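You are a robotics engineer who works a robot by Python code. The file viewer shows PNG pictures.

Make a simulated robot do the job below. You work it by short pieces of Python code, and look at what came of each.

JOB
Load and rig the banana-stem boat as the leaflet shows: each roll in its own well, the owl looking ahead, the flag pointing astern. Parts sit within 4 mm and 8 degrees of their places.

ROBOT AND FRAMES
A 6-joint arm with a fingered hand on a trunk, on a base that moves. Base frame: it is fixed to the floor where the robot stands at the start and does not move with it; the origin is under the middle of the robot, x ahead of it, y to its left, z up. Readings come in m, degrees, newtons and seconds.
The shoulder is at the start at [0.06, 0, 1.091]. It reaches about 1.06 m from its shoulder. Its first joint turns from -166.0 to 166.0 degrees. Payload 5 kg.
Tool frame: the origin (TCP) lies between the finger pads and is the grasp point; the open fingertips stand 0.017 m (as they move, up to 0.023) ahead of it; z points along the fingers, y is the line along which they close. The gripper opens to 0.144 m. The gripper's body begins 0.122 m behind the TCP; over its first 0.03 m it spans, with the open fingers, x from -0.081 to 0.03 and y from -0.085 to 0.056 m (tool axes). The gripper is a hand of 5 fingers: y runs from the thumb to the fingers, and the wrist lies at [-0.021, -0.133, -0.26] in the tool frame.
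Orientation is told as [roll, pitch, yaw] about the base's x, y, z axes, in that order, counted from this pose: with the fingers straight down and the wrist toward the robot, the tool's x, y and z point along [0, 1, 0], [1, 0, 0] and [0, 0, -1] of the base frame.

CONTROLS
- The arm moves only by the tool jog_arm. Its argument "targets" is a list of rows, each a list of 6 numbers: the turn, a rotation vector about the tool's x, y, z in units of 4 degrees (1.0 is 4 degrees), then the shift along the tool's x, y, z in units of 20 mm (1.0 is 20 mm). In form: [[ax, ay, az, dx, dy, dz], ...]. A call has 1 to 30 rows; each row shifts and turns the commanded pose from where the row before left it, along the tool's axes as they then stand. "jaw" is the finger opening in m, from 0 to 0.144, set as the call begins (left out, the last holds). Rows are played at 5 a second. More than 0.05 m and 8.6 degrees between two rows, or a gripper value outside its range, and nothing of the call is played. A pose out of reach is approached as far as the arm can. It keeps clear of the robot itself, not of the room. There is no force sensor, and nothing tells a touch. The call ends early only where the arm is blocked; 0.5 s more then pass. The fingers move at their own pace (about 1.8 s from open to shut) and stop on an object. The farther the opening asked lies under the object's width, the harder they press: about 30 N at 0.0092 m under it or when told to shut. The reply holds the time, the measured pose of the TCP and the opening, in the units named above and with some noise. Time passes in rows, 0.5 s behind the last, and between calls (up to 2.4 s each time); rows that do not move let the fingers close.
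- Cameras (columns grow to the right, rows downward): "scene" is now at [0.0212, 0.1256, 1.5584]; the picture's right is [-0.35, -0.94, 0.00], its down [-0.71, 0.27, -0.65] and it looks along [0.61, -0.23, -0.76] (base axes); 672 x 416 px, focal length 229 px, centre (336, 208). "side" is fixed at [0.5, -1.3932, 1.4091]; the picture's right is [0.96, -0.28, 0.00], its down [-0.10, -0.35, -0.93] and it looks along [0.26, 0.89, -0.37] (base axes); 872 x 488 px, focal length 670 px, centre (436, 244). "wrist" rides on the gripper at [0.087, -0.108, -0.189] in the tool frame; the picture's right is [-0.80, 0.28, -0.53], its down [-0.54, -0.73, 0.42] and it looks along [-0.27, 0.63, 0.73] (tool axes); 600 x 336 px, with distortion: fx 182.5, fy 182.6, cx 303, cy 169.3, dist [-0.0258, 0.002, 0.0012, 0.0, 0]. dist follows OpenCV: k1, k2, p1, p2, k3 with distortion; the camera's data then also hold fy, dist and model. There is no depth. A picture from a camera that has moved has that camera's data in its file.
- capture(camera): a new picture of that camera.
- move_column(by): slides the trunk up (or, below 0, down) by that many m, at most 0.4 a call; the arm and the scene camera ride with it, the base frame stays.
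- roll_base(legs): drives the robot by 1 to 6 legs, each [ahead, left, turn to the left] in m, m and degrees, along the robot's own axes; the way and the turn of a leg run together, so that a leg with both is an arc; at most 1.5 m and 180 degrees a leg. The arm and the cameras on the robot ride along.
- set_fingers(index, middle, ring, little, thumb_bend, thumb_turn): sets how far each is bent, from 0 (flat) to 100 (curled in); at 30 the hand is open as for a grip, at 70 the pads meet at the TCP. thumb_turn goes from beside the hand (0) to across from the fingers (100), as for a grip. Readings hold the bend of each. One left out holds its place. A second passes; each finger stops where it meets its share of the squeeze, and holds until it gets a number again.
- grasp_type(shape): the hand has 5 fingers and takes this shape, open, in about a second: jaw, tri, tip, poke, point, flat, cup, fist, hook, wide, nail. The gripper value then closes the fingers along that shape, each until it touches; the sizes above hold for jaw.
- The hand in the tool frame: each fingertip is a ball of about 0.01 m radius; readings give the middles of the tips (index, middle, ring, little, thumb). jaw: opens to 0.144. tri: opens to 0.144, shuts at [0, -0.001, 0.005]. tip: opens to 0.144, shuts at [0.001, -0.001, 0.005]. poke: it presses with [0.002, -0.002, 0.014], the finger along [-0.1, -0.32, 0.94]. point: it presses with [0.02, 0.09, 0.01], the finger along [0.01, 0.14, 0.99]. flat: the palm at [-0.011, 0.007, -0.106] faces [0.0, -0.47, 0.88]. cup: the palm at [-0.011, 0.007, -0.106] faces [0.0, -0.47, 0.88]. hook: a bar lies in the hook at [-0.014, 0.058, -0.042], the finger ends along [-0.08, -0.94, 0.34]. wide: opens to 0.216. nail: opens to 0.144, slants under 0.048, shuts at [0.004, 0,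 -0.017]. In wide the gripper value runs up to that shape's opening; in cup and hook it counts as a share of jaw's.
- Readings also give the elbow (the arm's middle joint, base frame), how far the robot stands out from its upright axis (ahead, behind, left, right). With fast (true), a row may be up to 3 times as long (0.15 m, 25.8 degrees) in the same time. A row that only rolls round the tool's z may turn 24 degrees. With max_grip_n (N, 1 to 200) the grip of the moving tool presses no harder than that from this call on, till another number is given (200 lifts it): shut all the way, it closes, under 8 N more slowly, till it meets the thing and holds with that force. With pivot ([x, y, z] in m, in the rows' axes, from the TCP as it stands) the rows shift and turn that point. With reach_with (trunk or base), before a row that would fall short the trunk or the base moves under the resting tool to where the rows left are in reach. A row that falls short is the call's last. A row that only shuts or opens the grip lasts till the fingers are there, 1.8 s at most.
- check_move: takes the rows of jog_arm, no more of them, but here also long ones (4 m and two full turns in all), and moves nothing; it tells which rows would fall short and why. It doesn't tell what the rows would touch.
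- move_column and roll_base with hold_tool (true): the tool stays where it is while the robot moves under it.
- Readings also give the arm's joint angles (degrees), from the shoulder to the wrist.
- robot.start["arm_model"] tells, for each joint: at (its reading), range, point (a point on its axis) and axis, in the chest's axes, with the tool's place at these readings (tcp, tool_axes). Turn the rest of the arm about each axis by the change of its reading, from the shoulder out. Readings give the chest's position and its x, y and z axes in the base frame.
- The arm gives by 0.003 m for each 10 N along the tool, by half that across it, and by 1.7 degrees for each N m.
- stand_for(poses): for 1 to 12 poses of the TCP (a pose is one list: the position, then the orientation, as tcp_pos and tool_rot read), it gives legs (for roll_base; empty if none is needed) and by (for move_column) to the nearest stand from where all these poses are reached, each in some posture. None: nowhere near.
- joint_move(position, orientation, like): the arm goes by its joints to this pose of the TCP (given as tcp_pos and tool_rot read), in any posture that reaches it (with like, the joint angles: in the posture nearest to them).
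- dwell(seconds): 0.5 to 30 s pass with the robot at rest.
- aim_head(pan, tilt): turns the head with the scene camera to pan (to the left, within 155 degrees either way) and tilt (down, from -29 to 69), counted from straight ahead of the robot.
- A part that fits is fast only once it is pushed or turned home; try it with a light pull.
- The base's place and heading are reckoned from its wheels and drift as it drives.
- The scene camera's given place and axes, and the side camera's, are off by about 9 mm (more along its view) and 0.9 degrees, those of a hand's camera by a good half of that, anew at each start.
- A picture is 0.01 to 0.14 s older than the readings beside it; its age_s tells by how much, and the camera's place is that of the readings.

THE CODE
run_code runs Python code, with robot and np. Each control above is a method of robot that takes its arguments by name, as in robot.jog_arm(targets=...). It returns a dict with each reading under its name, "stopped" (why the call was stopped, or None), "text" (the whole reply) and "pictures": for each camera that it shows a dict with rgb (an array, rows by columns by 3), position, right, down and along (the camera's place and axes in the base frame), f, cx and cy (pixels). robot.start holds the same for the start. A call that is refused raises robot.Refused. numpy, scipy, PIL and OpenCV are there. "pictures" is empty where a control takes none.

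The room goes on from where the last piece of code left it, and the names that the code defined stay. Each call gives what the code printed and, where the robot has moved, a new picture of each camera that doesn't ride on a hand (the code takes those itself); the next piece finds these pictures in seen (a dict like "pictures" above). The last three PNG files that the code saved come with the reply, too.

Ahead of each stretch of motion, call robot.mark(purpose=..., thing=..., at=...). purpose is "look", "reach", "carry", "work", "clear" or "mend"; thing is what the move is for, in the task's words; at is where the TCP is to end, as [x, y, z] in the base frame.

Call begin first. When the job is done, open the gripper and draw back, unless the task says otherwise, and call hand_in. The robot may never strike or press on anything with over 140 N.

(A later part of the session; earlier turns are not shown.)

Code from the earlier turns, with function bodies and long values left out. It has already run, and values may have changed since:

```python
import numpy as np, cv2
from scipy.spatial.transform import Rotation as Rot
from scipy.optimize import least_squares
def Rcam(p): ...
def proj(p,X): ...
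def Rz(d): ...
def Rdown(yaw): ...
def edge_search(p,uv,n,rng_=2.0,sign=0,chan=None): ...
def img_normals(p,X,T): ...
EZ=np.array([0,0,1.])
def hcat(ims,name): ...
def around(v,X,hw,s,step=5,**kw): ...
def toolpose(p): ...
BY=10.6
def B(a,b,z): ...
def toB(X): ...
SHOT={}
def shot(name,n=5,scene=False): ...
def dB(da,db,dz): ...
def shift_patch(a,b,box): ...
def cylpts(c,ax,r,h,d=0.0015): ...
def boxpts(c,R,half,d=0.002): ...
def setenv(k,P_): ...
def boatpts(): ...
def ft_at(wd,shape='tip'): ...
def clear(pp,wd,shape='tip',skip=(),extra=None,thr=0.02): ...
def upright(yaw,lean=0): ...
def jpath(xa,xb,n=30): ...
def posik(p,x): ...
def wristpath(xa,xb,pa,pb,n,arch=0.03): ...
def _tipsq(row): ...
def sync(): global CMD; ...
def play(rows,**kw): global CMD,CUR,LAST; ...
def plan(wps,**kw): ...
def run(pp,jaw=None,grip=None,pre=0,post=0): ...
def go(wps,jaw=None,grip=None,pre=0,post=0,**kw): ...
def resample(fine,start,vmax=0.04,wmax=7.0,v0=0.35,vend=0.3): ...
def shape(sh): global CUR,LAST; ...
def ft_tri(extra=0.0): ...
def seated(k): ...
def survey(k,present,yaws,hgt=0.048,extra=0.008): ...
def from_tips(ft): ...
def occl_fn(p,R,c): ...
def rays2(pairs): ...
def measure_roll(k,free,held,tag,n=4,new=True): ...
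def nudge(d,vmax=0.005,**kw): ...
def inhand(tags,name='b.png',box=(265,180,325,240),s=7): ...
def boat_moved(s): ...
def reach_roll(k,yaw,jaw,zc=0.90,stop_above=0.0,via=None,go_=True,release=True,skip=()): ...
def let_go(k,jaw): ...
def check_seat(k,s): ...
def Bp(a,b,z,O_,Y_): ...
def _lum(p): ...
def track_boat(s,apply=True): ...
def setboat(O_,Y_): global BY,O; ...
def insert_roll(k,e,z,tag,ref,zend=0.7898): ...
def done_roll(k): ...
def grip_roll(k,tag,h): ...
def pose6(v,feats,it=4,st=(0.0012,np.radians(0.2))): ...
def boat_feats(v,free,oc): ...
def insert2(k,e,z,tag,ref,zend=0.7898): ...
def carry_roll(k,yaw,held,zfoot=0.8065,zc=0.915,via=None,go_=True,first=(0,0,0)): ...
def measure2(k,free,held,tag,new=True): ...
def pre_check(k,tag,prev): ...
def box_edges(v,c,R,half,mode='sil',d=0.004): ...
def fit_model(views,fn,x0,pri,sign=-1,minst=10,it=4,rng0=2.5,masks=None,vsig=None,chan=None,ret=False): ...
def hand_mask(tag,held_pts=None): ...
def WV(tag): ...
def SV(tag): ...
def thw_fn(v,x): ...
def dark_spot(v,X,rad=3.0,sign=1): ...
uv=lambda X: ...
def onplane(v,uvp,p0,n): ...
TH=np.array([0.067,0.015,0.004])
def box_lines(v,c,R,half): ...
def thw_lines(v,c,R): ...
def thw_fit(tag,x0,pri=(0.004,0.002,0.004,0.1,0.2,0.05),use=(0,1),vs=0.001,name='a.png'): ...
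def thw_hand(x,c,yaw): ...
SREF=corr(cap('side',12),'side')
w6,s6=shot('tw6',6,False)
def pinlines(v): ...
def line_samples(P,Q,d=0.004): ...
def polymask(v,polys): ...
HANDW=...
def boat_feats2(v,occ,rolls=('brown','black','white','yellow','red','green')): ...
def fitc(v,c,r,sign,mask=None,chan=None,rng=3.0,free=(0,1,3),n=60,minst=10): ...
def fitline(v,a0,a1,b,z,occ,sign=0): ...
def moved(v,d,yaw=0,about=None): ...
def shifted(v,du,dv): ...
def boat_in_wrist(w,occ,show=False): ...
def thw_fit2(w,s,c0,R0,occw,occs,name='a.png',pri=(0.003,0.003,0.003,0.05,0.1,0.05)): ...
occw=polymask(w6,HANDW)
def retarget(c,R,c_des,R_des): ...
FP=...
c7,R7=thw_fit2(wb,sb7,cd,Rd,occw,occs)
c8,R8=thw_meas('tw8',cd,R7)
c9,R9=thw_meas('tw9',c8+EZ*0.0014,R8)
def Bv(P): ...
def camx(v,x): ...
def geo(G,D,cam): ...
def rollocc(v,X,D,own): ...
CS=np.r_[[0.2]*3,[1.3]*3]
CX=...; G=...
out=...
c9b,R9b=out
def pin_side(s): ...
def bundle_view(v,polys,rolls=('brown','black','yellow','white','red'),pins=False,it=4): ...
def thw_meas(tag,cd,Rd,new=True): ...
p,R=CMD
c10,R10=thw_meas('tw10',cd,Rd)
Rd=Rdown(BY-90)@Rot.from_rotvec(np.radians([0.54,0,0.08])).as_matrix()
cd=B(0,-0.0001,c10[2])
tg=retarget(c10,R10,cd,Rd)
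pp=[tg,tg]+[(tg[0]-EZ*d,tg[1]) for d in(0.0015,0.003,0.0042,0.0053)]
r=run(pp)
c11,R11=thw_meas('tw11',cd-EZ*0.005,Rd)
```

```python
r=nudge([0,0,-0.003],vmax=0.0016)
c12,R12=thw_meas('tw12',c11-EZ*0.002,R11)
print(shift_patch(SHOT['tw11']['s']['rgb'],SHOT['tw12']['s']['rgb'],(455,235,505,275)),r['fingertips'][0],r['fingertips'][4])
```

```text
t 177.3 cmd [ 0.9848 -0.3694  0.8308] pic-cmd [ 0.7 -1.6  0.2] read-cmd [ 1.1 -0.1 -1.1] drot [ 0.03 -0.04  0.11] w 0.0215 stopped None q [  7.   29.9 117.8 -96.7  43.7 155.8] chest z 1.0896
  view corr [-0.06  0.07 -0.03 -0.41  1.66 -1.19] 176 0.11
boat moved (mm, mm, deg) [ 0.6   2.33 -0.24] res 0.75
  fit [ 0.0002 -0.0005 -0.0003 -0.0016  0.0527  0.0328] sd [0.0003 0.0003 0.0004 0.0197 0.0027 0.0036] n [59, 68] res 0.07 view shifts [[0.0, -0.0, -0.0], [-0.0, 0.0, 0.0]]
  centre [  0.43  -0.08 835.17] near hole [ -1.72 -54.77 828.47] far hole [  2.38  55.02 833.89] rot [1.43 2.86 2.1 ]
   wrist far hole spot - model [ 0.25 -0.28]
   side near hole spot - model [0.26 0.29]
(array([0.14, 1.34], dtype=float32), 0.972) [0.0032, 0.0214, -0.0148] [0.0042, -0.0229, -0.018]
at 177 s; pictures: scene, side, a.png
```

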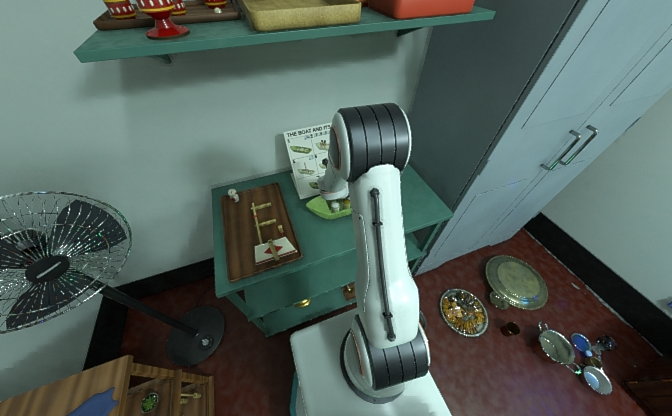

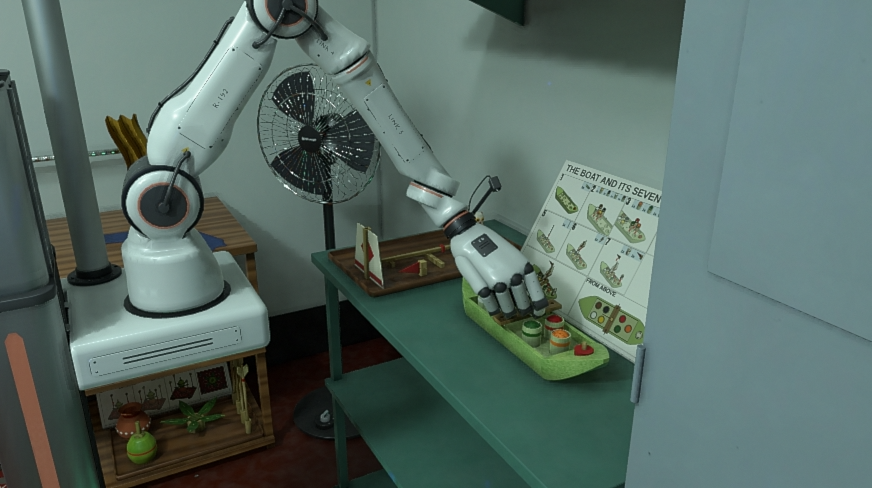

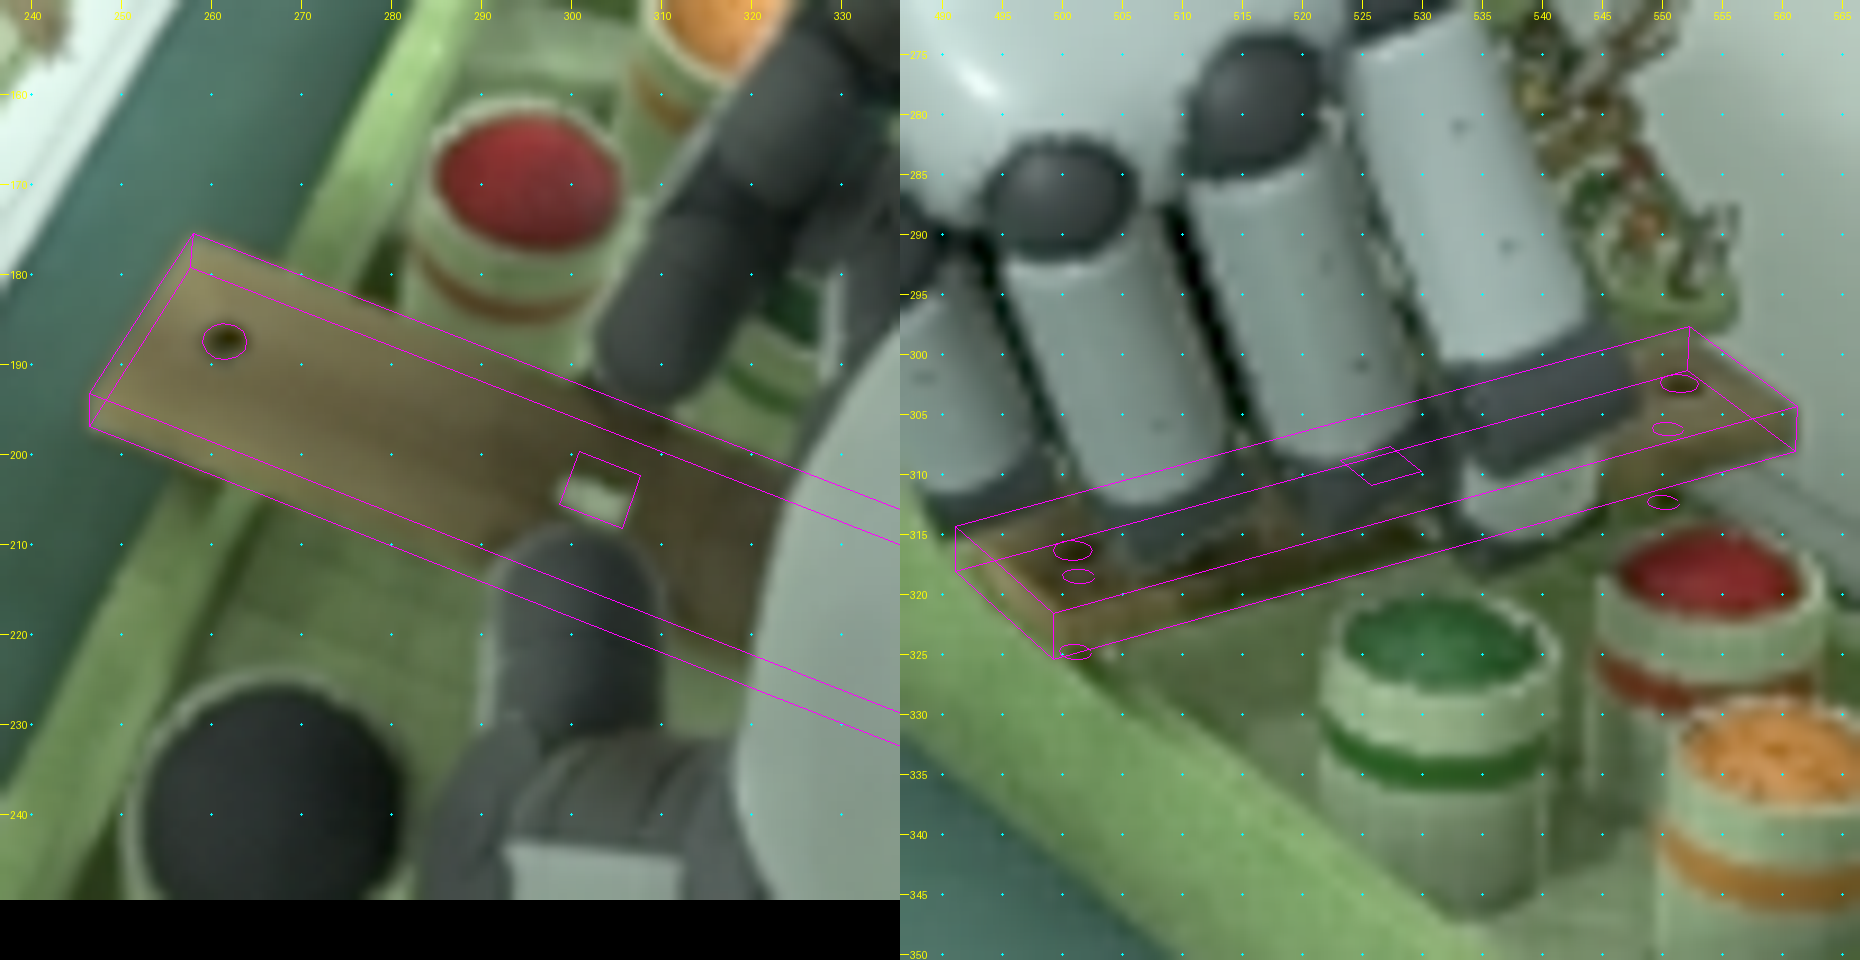

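```python
p0,R0=CMD
nh=c12-R12[:,0]*0.055
def swing(yaw,pitch):
    Q=Rz(yaw);c=nh+Q@(c12-nh)
    Rn=Q@R12@Rot.from_rotvec(np.radians([0,pitch,0])).as_matrix()
    Qt=Rn@R12.T
    return (c+Qt@(p0-c12),Qt@R0),c,Rn
for y_,p_ in[(2.2,-2.8)]:
    _,c_,R_=swing(y_,p_);print(toB(c_+R_[:,0]*.055+R_[:,2]*.004)*1000,toB(c_-R_[:,0]*.055+R_[:,2]*.004)*1000)
seq=[(0.4,0),(0.8,-0.3),(1.1,-0.7),(1.35,-1.1),(1.6,-1.55),(1.8,-2.0),(2.0,-2.4),(2.2,-2.8)]
r=run([swing(*q)[0] for q in seq])
c13,R13=thw_meas('tw13',c_,R_)
print(r['fingertips'][0],r['fingertips'][4])
```

```text
[ -1.9114  54.9622 831.2019] [ -1.6532 -55.0374 831.1464]
t 179.4 cmd [ 0.9842 -0.3673  0.8307] pic-cmd [ 0.2 -2.   0.5] read-cmd [ 0.4 -0.5 -0.4] drot [-0.18  0.16  0.19] w 0.0215 stopped None q [  7.3  29.7 116.8 -93.4  42.9 149.2] chest z 1.0896
  view corr [-0.04  0.13  0.12 -0.98  1.83 -0.8 ] 178 0.11
boat moved (mm, mm, deg) [ 0.58  2.26 -0.24] res 0.76
  fit [-0.0001 -0.0001 -0.0002 -0.0011  0.048  -0.0018] sd [0.0003 0.0003 0.0004 0.0212 0.0029 0.0038] n [61, 66] res 0.09 view shifts [[0.0, -0.0, 0.0], [-0.0, 0.0, -0.0]]
  centre [ -1.59  -0.13 834.98] near hole [ -1.53 -54.87 828.32] far hole [ -1.85  55.   833.65] rot [ 22.7  -16.81 -78.29]
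   wrist far hole spot - model [ 0.21 -0.25]
   side near hole spot - model [0.55 0.4 ]
[0.0032, 0.0214, -0.0148] [0.0042, -0.0229, -0.018]
at 179 s; pictures: scene, side, a.png
```

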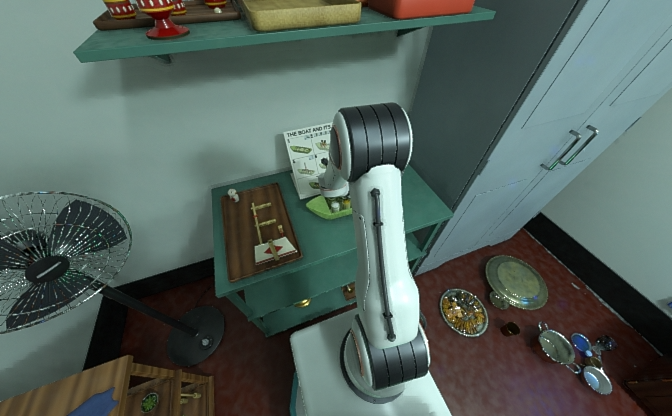

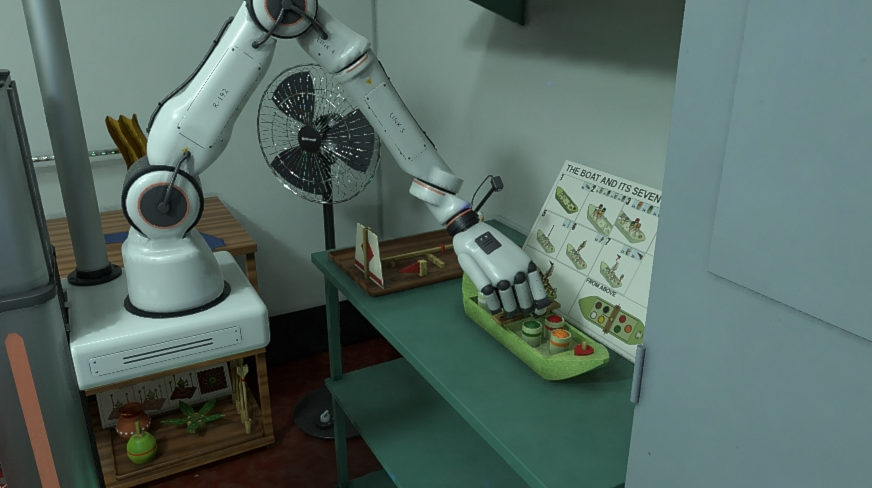

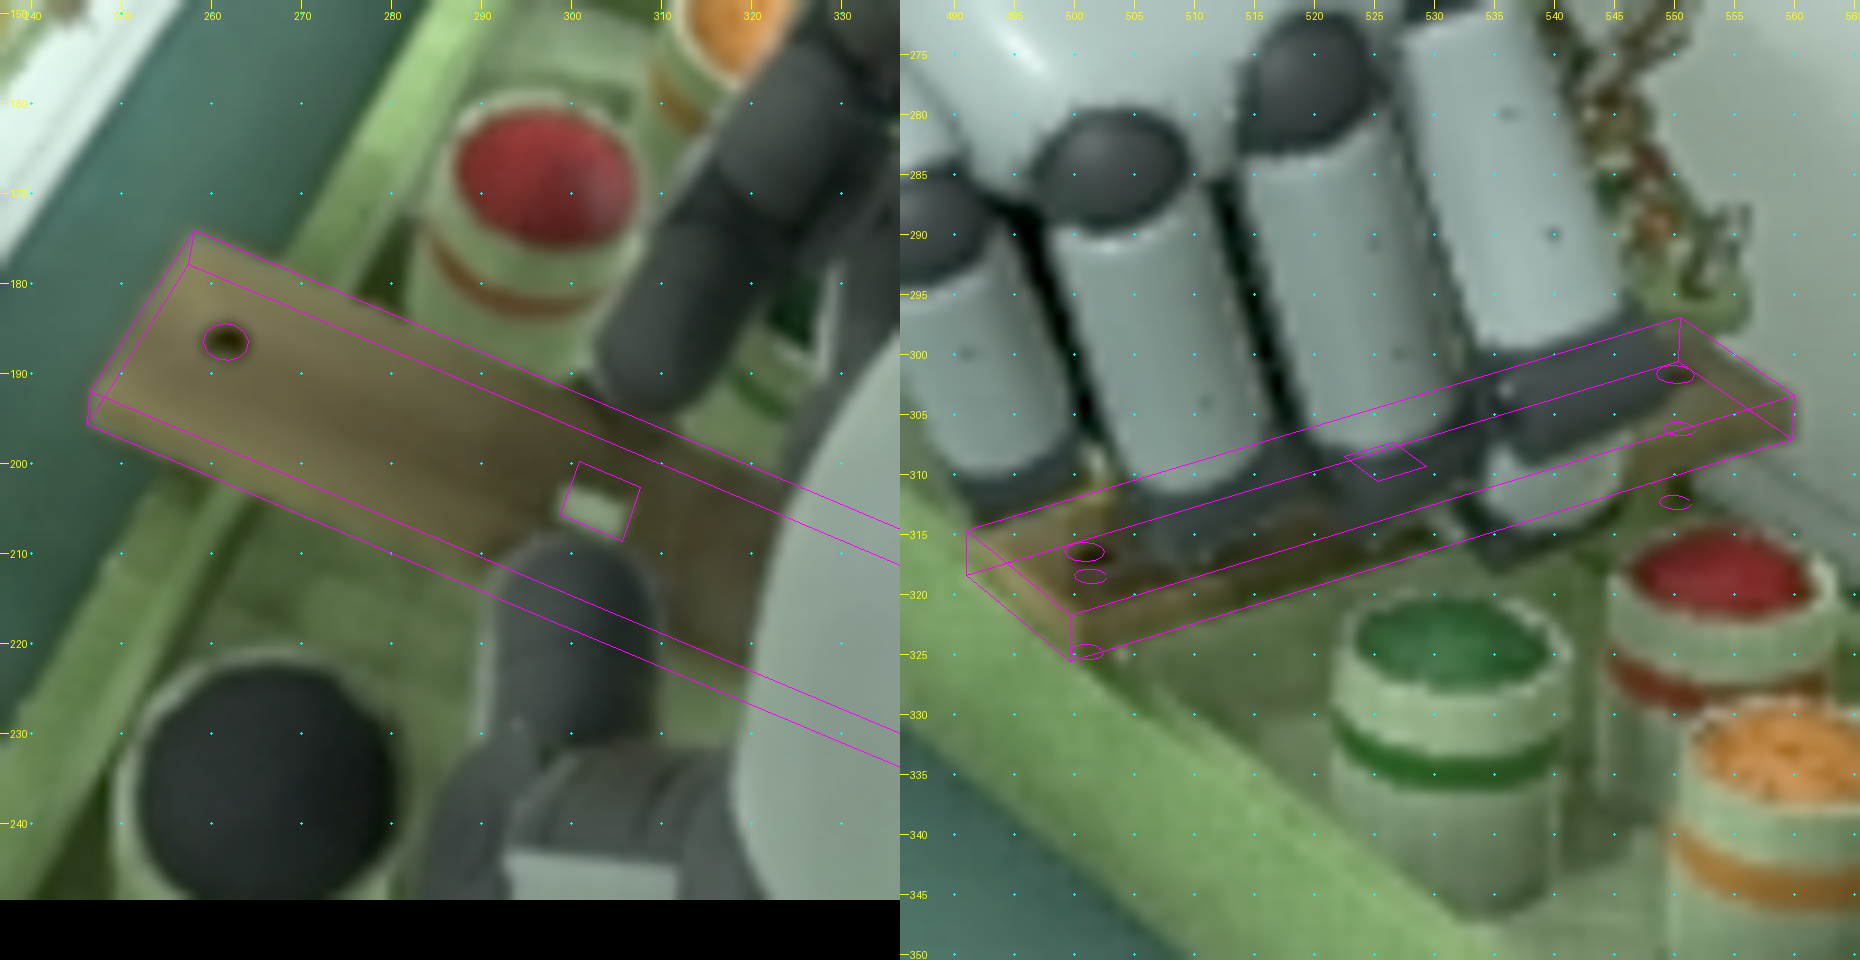

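```python
R0=np.array([[0,1,0],[1,0,0],[0,0,-1.]]);print(Rdown(0).round(2),Rdown(12.4).round(3))
def swing2(c,R,yaw,pitch,da=0,dz=0):
    pH,RH=CMD;nh=c-R[:,0]*0.055
    Rn=Rz(yaw)@R@Rot.from_rotvec(np.radians([0,pitch,0])).as_matrix();Qt=Rn@R.T;d=dB(da,0,dz)
    return (nh+d+Qt@(pH-nh),Qt@RH),nh+d+Qt@(c-nh),Rn
seq=[(-0.52,0,0.0003),(-0.52,0,0.0003),(-0.52,-0.6,0.0003),(-0.52,-1.2,0.0003),(-0.52,-1.8,0.0003),(-0.52,-2.3,0.0003)]
_,cc,RR=swing2(c13,R13,*seq[-1]);print(toB(cc+RR[:,0]*.055+RR[:,2]*.004)*1000,toB(cc-RR[:,0]*.055+RR[:,2]*.004)*1000)
r=run([swing2(c13,R13,*q)[0] for q in seq])
c14,R14=thw_meas('tw14',cc,RR)
print(r['fingertips'][0],r['fingertips'][4])
```

```text
[[ 0.  1.  0.]
 [ 1.  0.  0.]
 [ 0.  0. -1.]] [[-0.215  0.977  0.   ]
 [ 0.977  0.215  0.   ]
 [ 0.     0.    -1.   ]]
[ -0.6586  54.9645 829.235 ] [ -1.2295 -55.0302 828.3143]
t 181.0 cmd [ 0.9843 -0.3681  0.8284] pic-cmd [-0.7 -1.9 -0.3] read-cmd [-0.1 -0.2  1. ] drot [0.08 0.15 0.04] w 0.0213 stopped None q [  7.1  30.4 115.  -88.8  44.2 143.4] chest z 1.0896
  view corr [-0.05  0.11  0.11 -0.93  0.94 -1.66] 183 0.11
boat moved (mm, mm, deg) [ 0.58  2.23 -0.24] res 0.74
  fit [-0.0007  0.0002  0.0001 -0.0017 -0.0679  0.0045] sd [0.0003 0.0003 0.0004 0.0202 0.0032 0.0034] n [61, 55] res 0.09 view shifts [[0.0, -0.0, 0.0], [-0.1, 0.0, -0.0]]
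  centre [ -1.16  -0.68 832.88] near hole [ -1.7  -55.82 832.17] far hole [ -0.81  53.98 825.62] rot [ 1.32 -3.41  0.5 ]
   wrist far hole spot - model [-0.92  0.84]
   side near hole spot - model [-0.6   1.37]
[0.0034, 0.0213, -0.0153] [0.0042, -0.0229, -0.018]
at 181 s; pictures: scene, side, a.png
```

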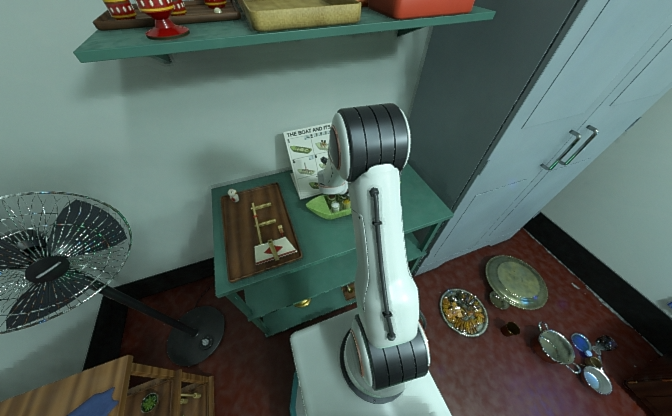

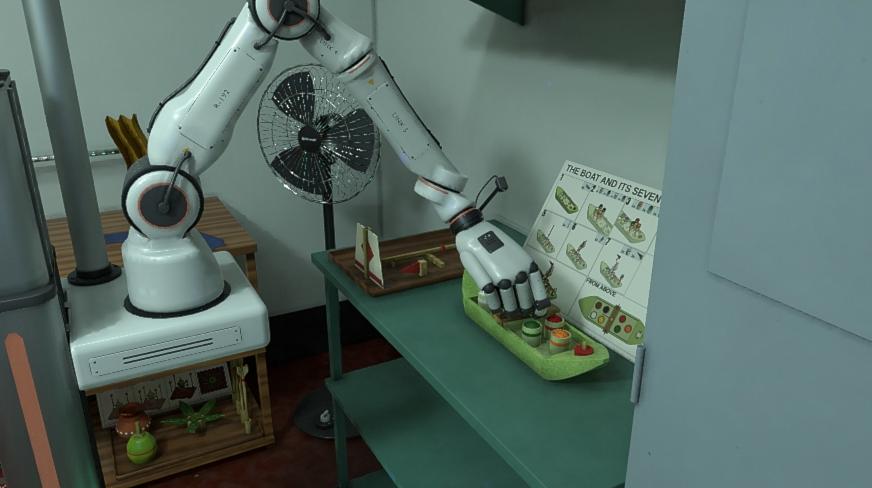

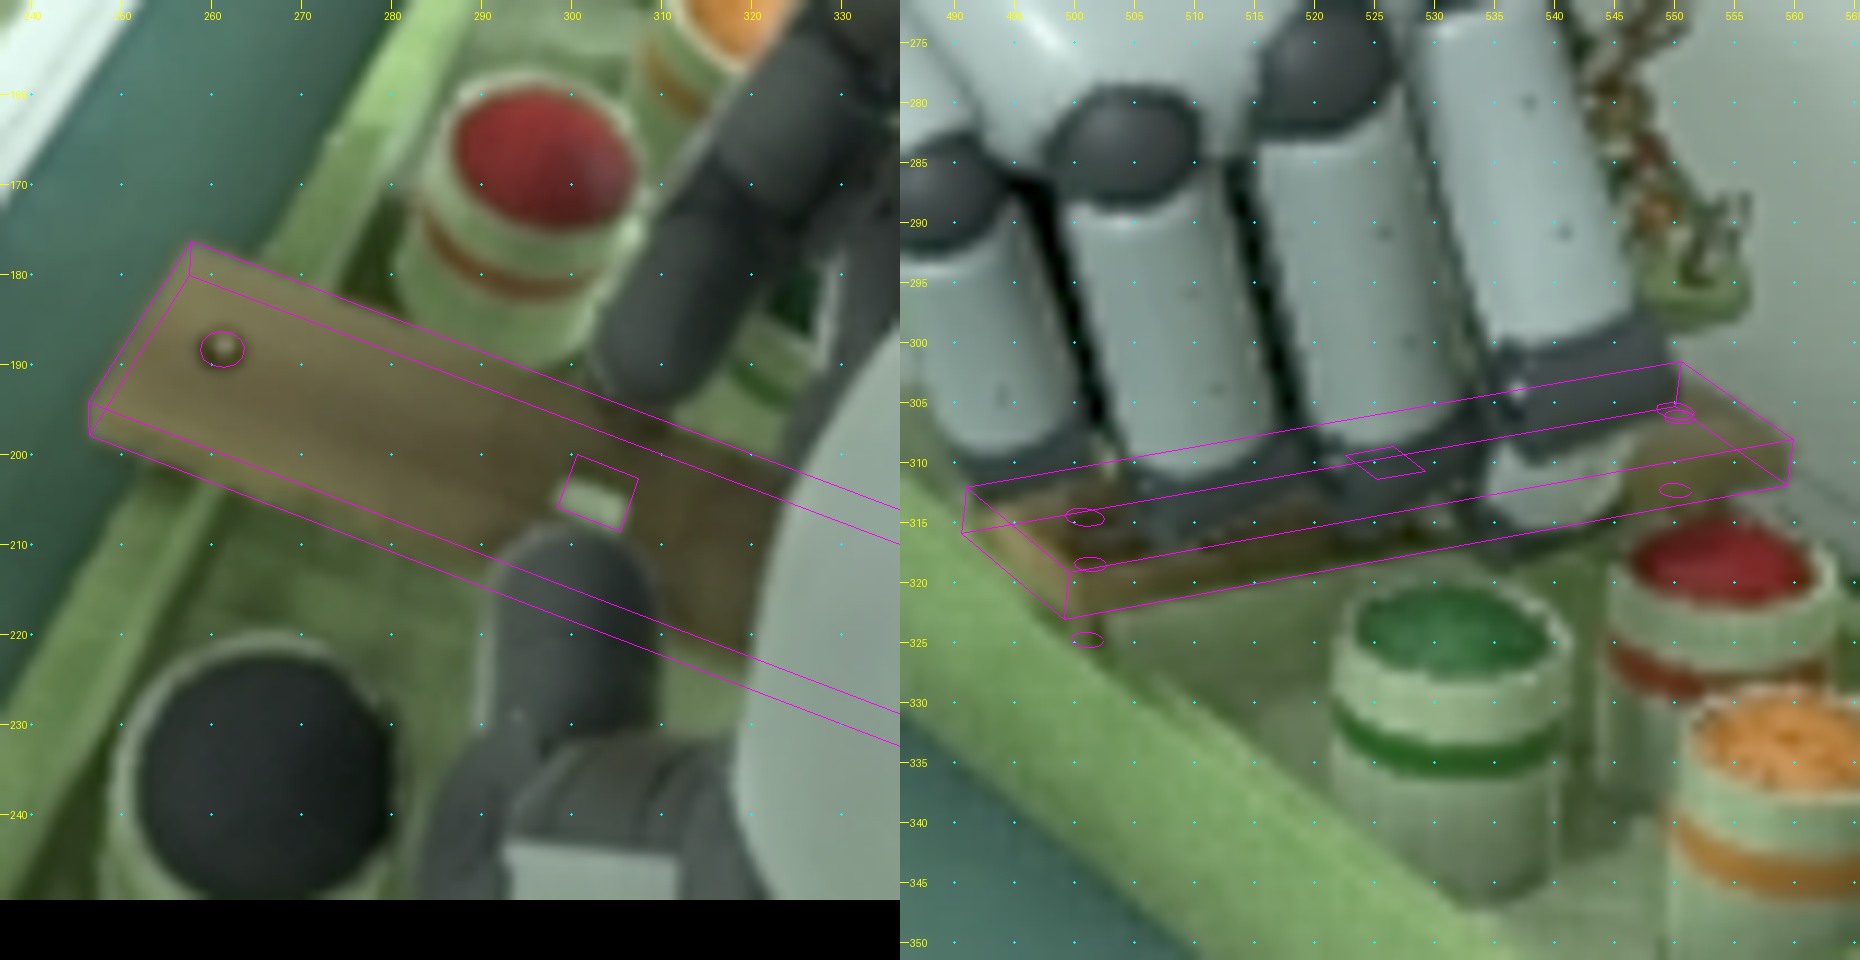

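```python
pH,RH=CMD
def lev(t):
    Rn=Rz(-0.3*min(1,2*t))@Rz(0.6*min(1,2*t))@R14@Rot.from_rotvec(np.radians([0,3.6*t,0])).as_matrix();Qt=Rn@R14.T
    c=c14+dB(0.0004,0.0003,0)*min(1,2*t)-EZ*0.0015*t
    return (c+Qt@(pH-c14),Qt@RH),c,Rn
_,cc,RR=lev(1);print(toB(cc+RR[:,0]*.055+RR[:,2]*.004)*1000,toB(cc-RR[:,0]*.055+RR[:,2]*.004)*1000)
r=run([lev(t)[0] for t in(0.2,0.45,0.75,1)])
c15,R15=thw_meas('tw15',cc,RR)
print(r['fingertips'][0],r['fingertips'][4])
```

```text
[ -0.6208  54.6309 827.5609] [ -1.0858 -55.3675 827.2062]
t 182.0 cmd [ 0.9849 -0.3683  0.8271] pic-cmd [-0.1 -0.7  1. ] read-cmd [ 0.2 -1.   1.3] drot [0.29 0.54 0.03] w 0.0212 stopped None q [  7.6  29.9 117.2 -94.6  42.2 151.6] chest z 1.0896
  view corr [-0.06  0.16  0.04 -0.51  0.23 -0.98] 176 0.11
boat moved (mm, mm, deg) [ 0.58  2.26 -0.25] res 0.79
  fit [ 0.0005  0.      0.0014 -0.0181 -0.0589 -0.0001] sd [0.0003 0.0003 0.0004 0.0199 0.0032 0.0036] n [67, 52] res 0.1 view shifts [[-0.0, -0.0, -0.0], [0.0, 0.0, 0.0]]
  centre [ -0.71   0.12 832.74] near hole [ -0.91 -55.01 831.8 ] far hole [ -0.55  54.81 825.68] rot [ 0.28 -3.19  0.2 ]
   wrist far hole spot - model [-1.4   0.31]
   side near hole spot - model [-0.19  0.74]
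[0.0036, 0.0211, -0.0157] [0.0042, -0.0229, -0.018]
at 182 s; pictures: scene, side, a.png
```

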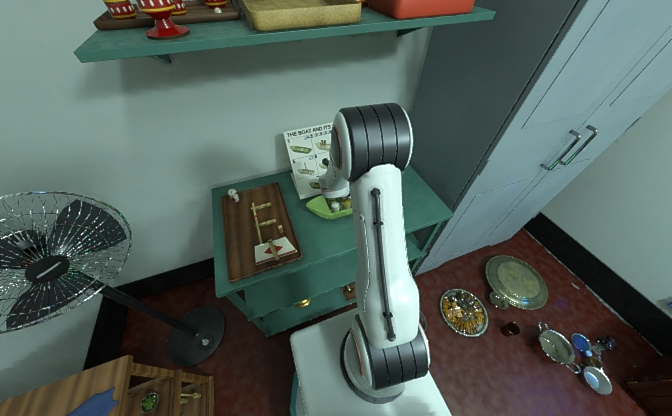

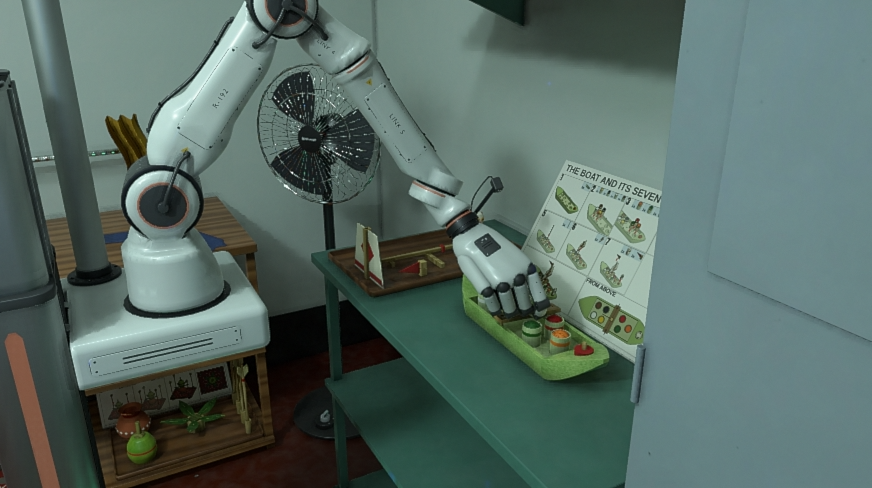

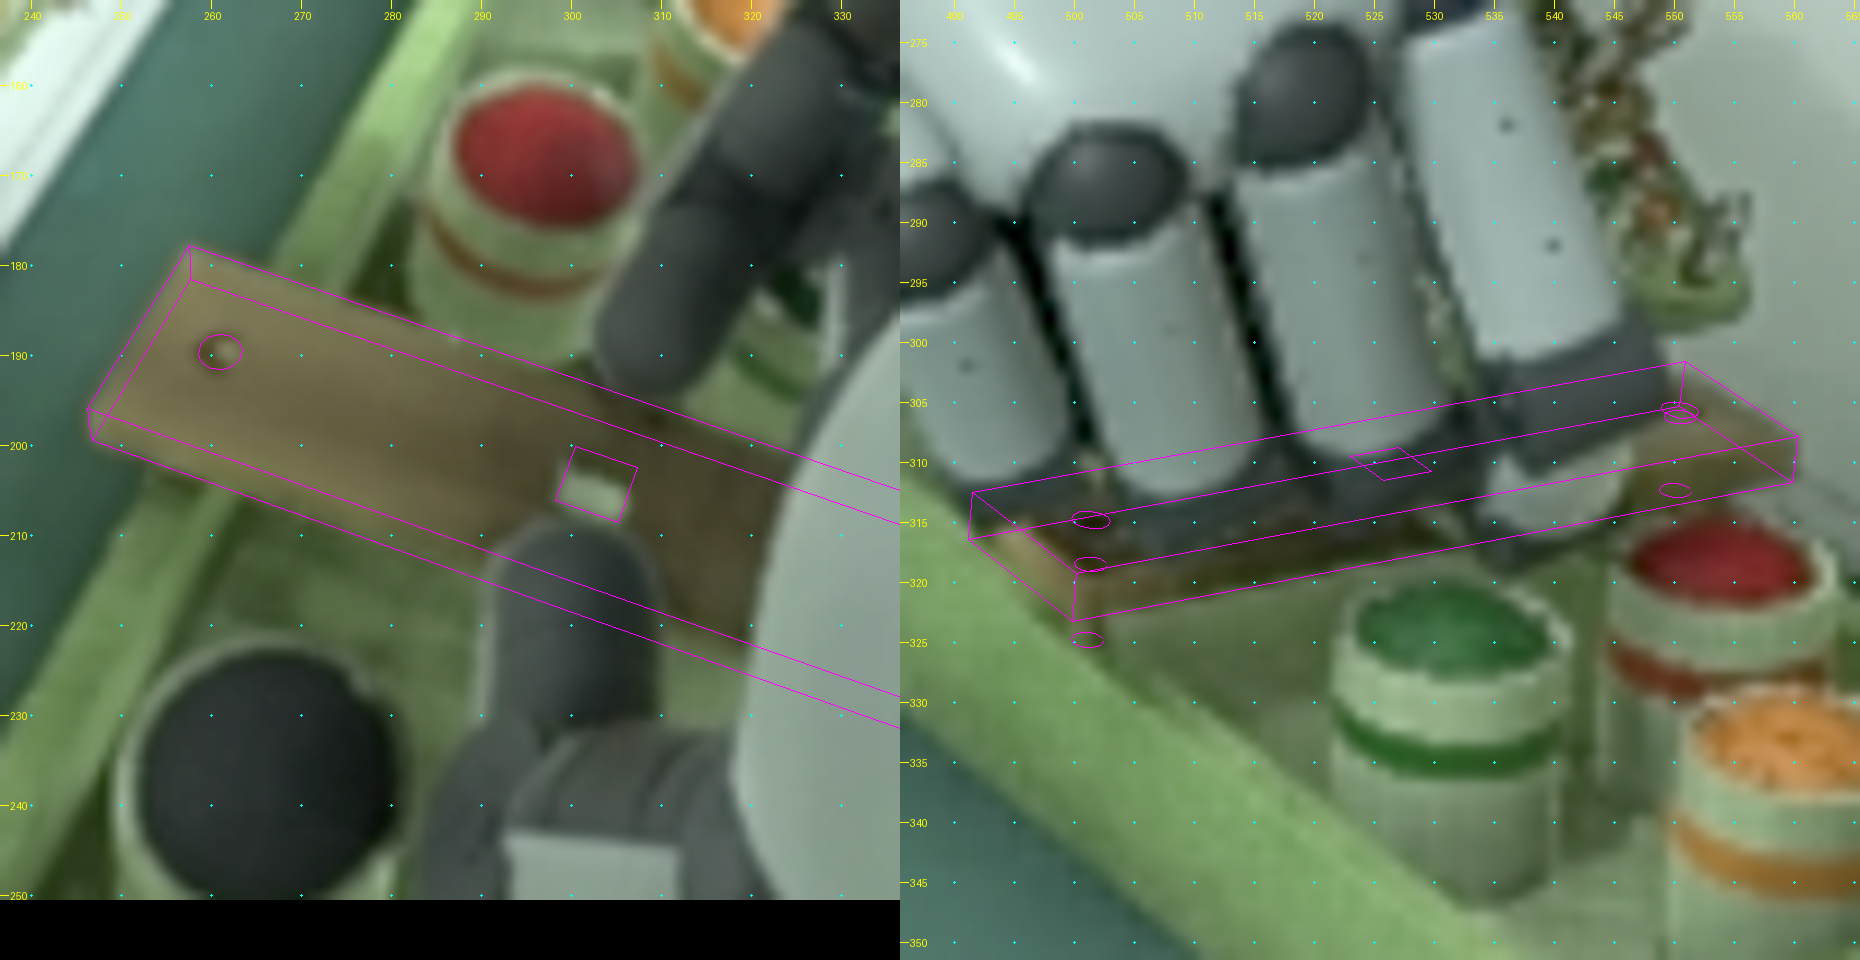

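```python
def truehand(tag,c,R):
    w=WV(tag);thp=cv2.convexHull(np.vstack(box_lines(w,c,R,TH+0.004)).astype(np.float32))[:,0]
    wb=bundle_view(w,HANDW+[thp]);pT,RT=toolpose(SHOT[tag]['w'])
    Q=Rcam(wb)@Rcam(w).T
    return wb['position']+Q@(pT-w['position']),Q@RT,wb
H={t:truehand(t,c,R) for t,c,R in[('tw12',c12,R12),('tw13',c13,R13),('tw14',c14,R14),('tw15',c15,R15)]}
for t,(pc,Rc),c,R in[('tw14',(pH,RH),c14,R14),('tw15',CMD,c15,R15)]:
    print(t,'true-cmd',((toB(H[t][0])-toB(pc))*1000).round(2),np.degrees(Rot.from_matrix(H[t][1]@Rc.T).as_rotvec()).round(2))
for t,c,R in[('tw12',c12,R12),('tw13',c13,R13),('tw14',c14,R14),('tw15',c15,R15)]:
    p_,R_,_=H[t];print(t,'in hand',(R_.T@(c-p_)*1000).round(2),np.degrees(Rot.from_matrix(R_.T@R).as_rotvec()).round(2),'knuckle',(toB(p_+R_@np.array([-0.010,-0.055,-0.030]))*1000).round(1),'dip',(toB(p_+R_@np.array([0.005,0.042,-0.026]))*1000).round(1))
hcat([around(WV(t),B(-0.045,-0.01,0.84),45,10,gamma=0.55,step=0) for t in('tw14','tw15')],'a.png')
hcat([around(SV(t),B(0,0,0.83),38,12,gamma=0.55,step=0) for t in('tw14','tw15')],'b.png')
```

```text
view corr [-0.05  0.06 -0.03 -0.39  1.66 -1.19] 177 0.12
  view corr [-0.04  0.12  0.12 -0.97  1.83 -0.8 ] 177 0.11
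  view corr [-0.05  0.11  0.11 -0.93  0.95 -1.66] 184 0.11
  view corr [-0.06  0.16  0.04 -0.51  0.23 -0.98] 176 0.11
tw14 true-cmd [-0.34 -0.89  0.14] [ 0.08  0.17 -0.13]
tw15 true-cmd [-0.32 -0.5   1.44] [ 0.28  0.64 -0.11]
tw12 in hand [ 0.8  -1.03 -4.72] [  4.09 -21.59   1.84] knuckle [-54.8 -19.2 851. ] dip [ 42.2  -6.  858.4]
tw13 in hand [ 0.8  -1.29 -4.61] [  4.21 -18.66   1.8 ] knuckle [-55.9 -20.5 851.8] dip [ 40.6  -3.2 858.7]
tw14 in hand [ 0.67 -1.38 -4.39] [  3.9  -22.62   1.72] knuckle [-55.5 -19.8 851. ] dip [ 41.1  -3.2 856.8]
tw15 in hand [ 0.72 -1.37 -4.35] [  2.65 -25.57   1.37] knuckle [-54.9 -20.2 850. ] dip [ 41.7  -3.7 856.3]
at 182 s; pictures: a.png, b.png
```

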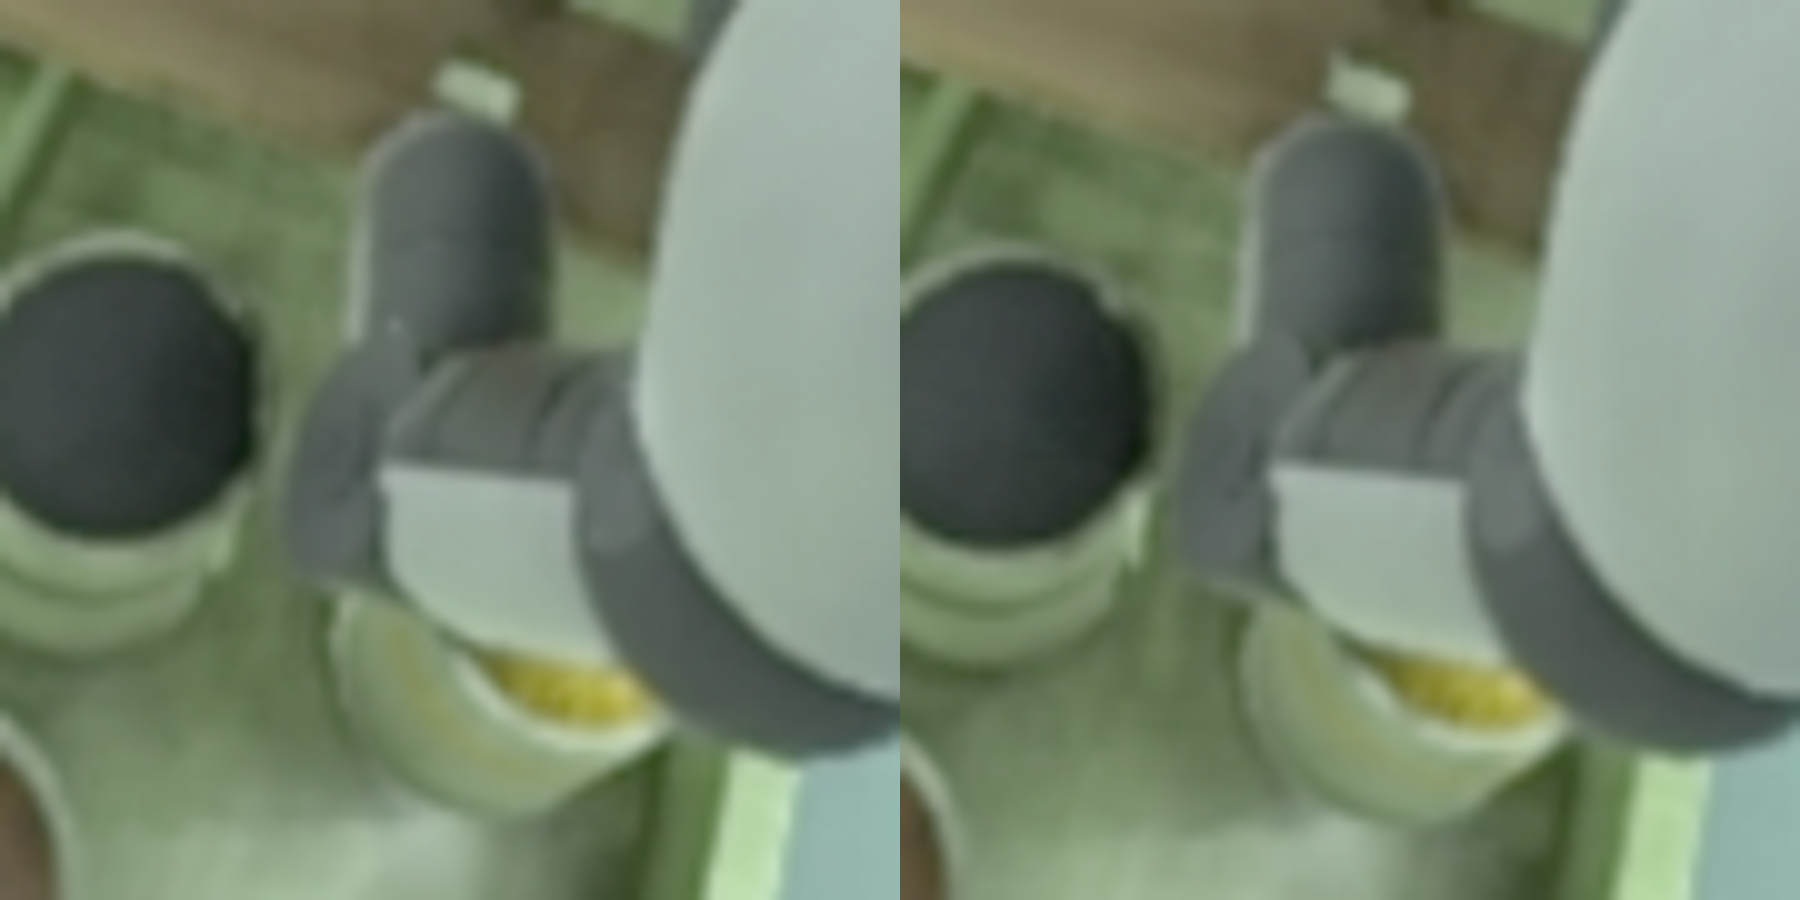

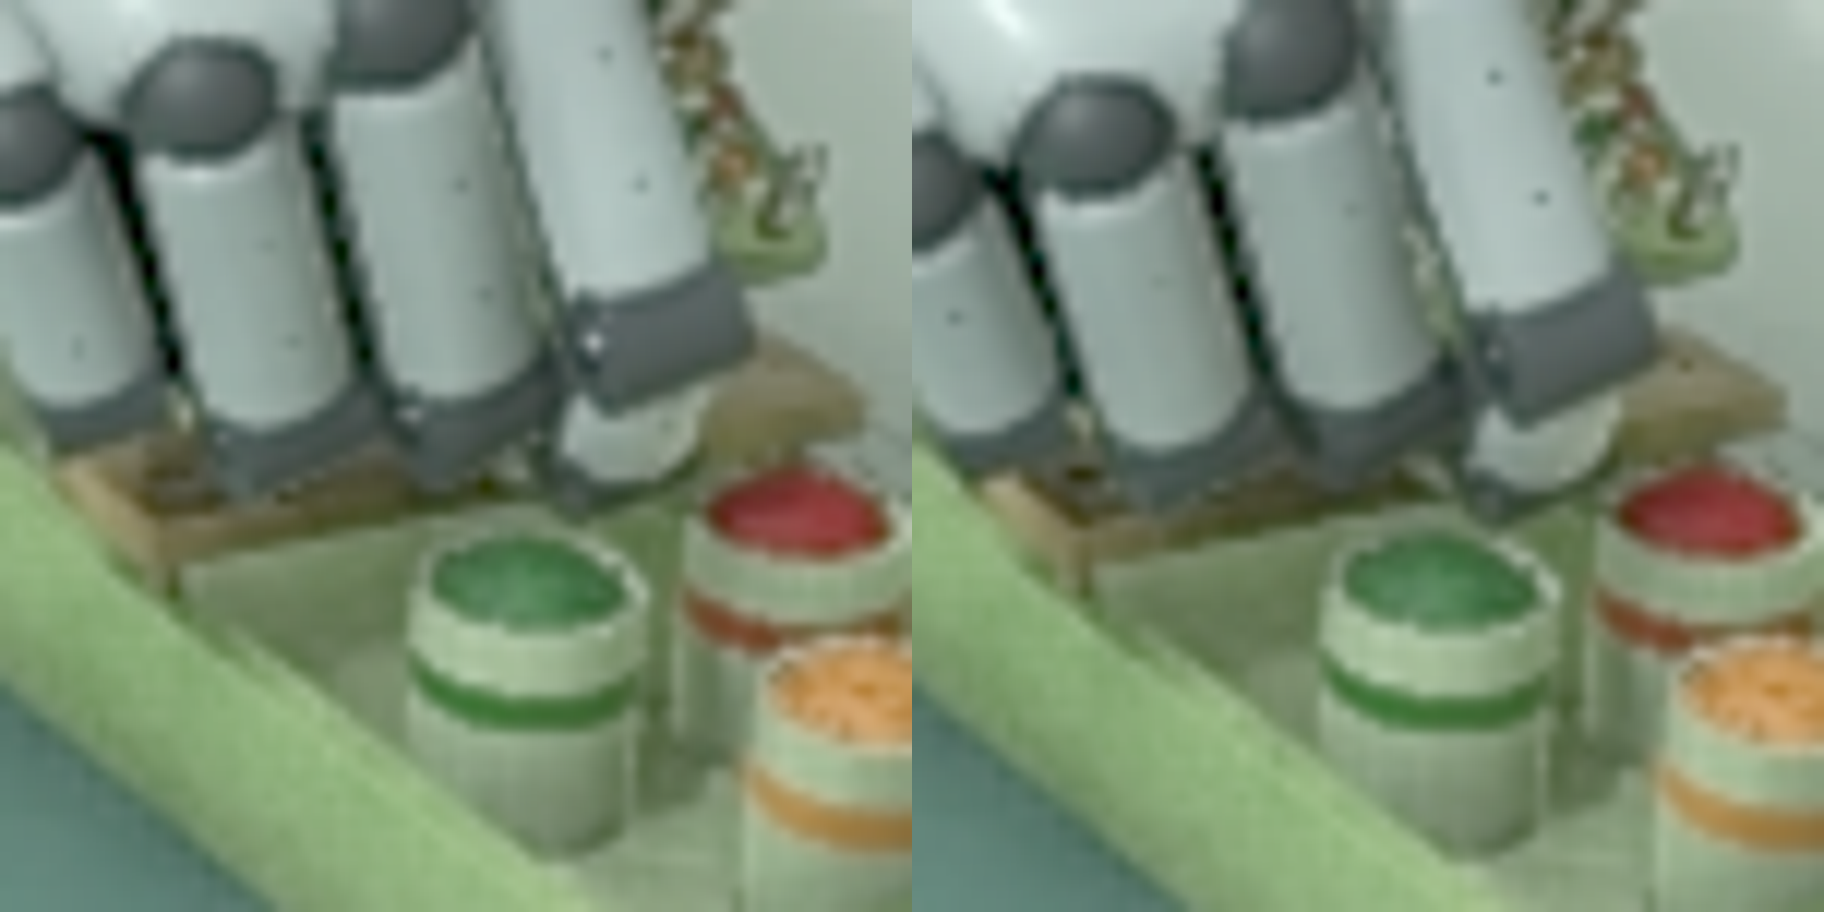

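```python
pH,RH=CMD;fh=c15+R15[:,0]*0.055
def sw3(y):
    Q=Rz(y);return (fh+Q@(pH-fh),Q@RH),fh+Q@(c15-fh),Q@R15
_,cc,RR=sw3(-0.65);print(toB(cc+RR[:,0]*.055+RR[:,2]*.004)*1000,toB(cc-RR[:,0]*.055+RR[:,2]*.004)*1000)
assert toB(cc-RR[:,0]*.055)[0]<-0.0015
r=run([sw3(y)[0] for y in(-0.22,-0.44,-0.65)])
c16,R16=thw_meas('tw16',cc,RR)
print(r['fingertips'][0],r['fingertips'][4])
h=truehand('tw16',c16,R16);print('true-cmd',((toB(h[0])-toB(CMD[0]))*1000).round(2),np.degrees(Rot.from_matrix(h[1]@CMD[1].T).as_rotvec()).round(2))
```

```text
[ -0.5501  54.815  825.683 ] [ -2.1614 -55.003  831.7997]
t 182.8 cmd [ 0.9848 -0.3677  0.8271] pic-cmd [ 0.  -1.9  0. ] read-cmd [ 0.7 -1.1  1.1] drot [-0.03  0.06 -0.05] w 0.0212 stopped None q [  7.2  30.1 117.1 -95.   43.1 152.6] chest z 1.0895
  view corr [-0.03  0.12  0.06 -0.45  0.59 -1.15] 174 0.12
boat moved (mm, mm, deg) [ 0.6   2.28 -0.26] res 0.77
  fit [ 0.0001 -0.0006 -0.0016 -0.0177  0.0257 -0.01  ] sd [0.0003 0.0003 0.0004 0.0204 0.0035 0.004 ] n [63, 63] res 0.1 view shifts [[0.0, -0.0, 0.0], [-0.1, -0.0, -0.1]]
  centre [ -0.69   0.11 831.09] near hole [ -0.89 -54.99 828.74] far hole [ -0.39  54.96 825.44] rot [-0.71 -1.72  0.25]
   wrist far hole spot - model [-1.43  0.25]
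   side near hole spot - model [-0.65  0.73]
[0.0036, 0.0211, -0.0157] [0.0042, -0.0229, -0.018]
  view corr [-0.03  0.12  0.06 -0.45  0.59 -1.15] 174 0.12
true-cmd [ 0.   -0.    0.65] [-0.12  0.06 -0.17]
at 186 s; pictures: scene, side, a.png
```

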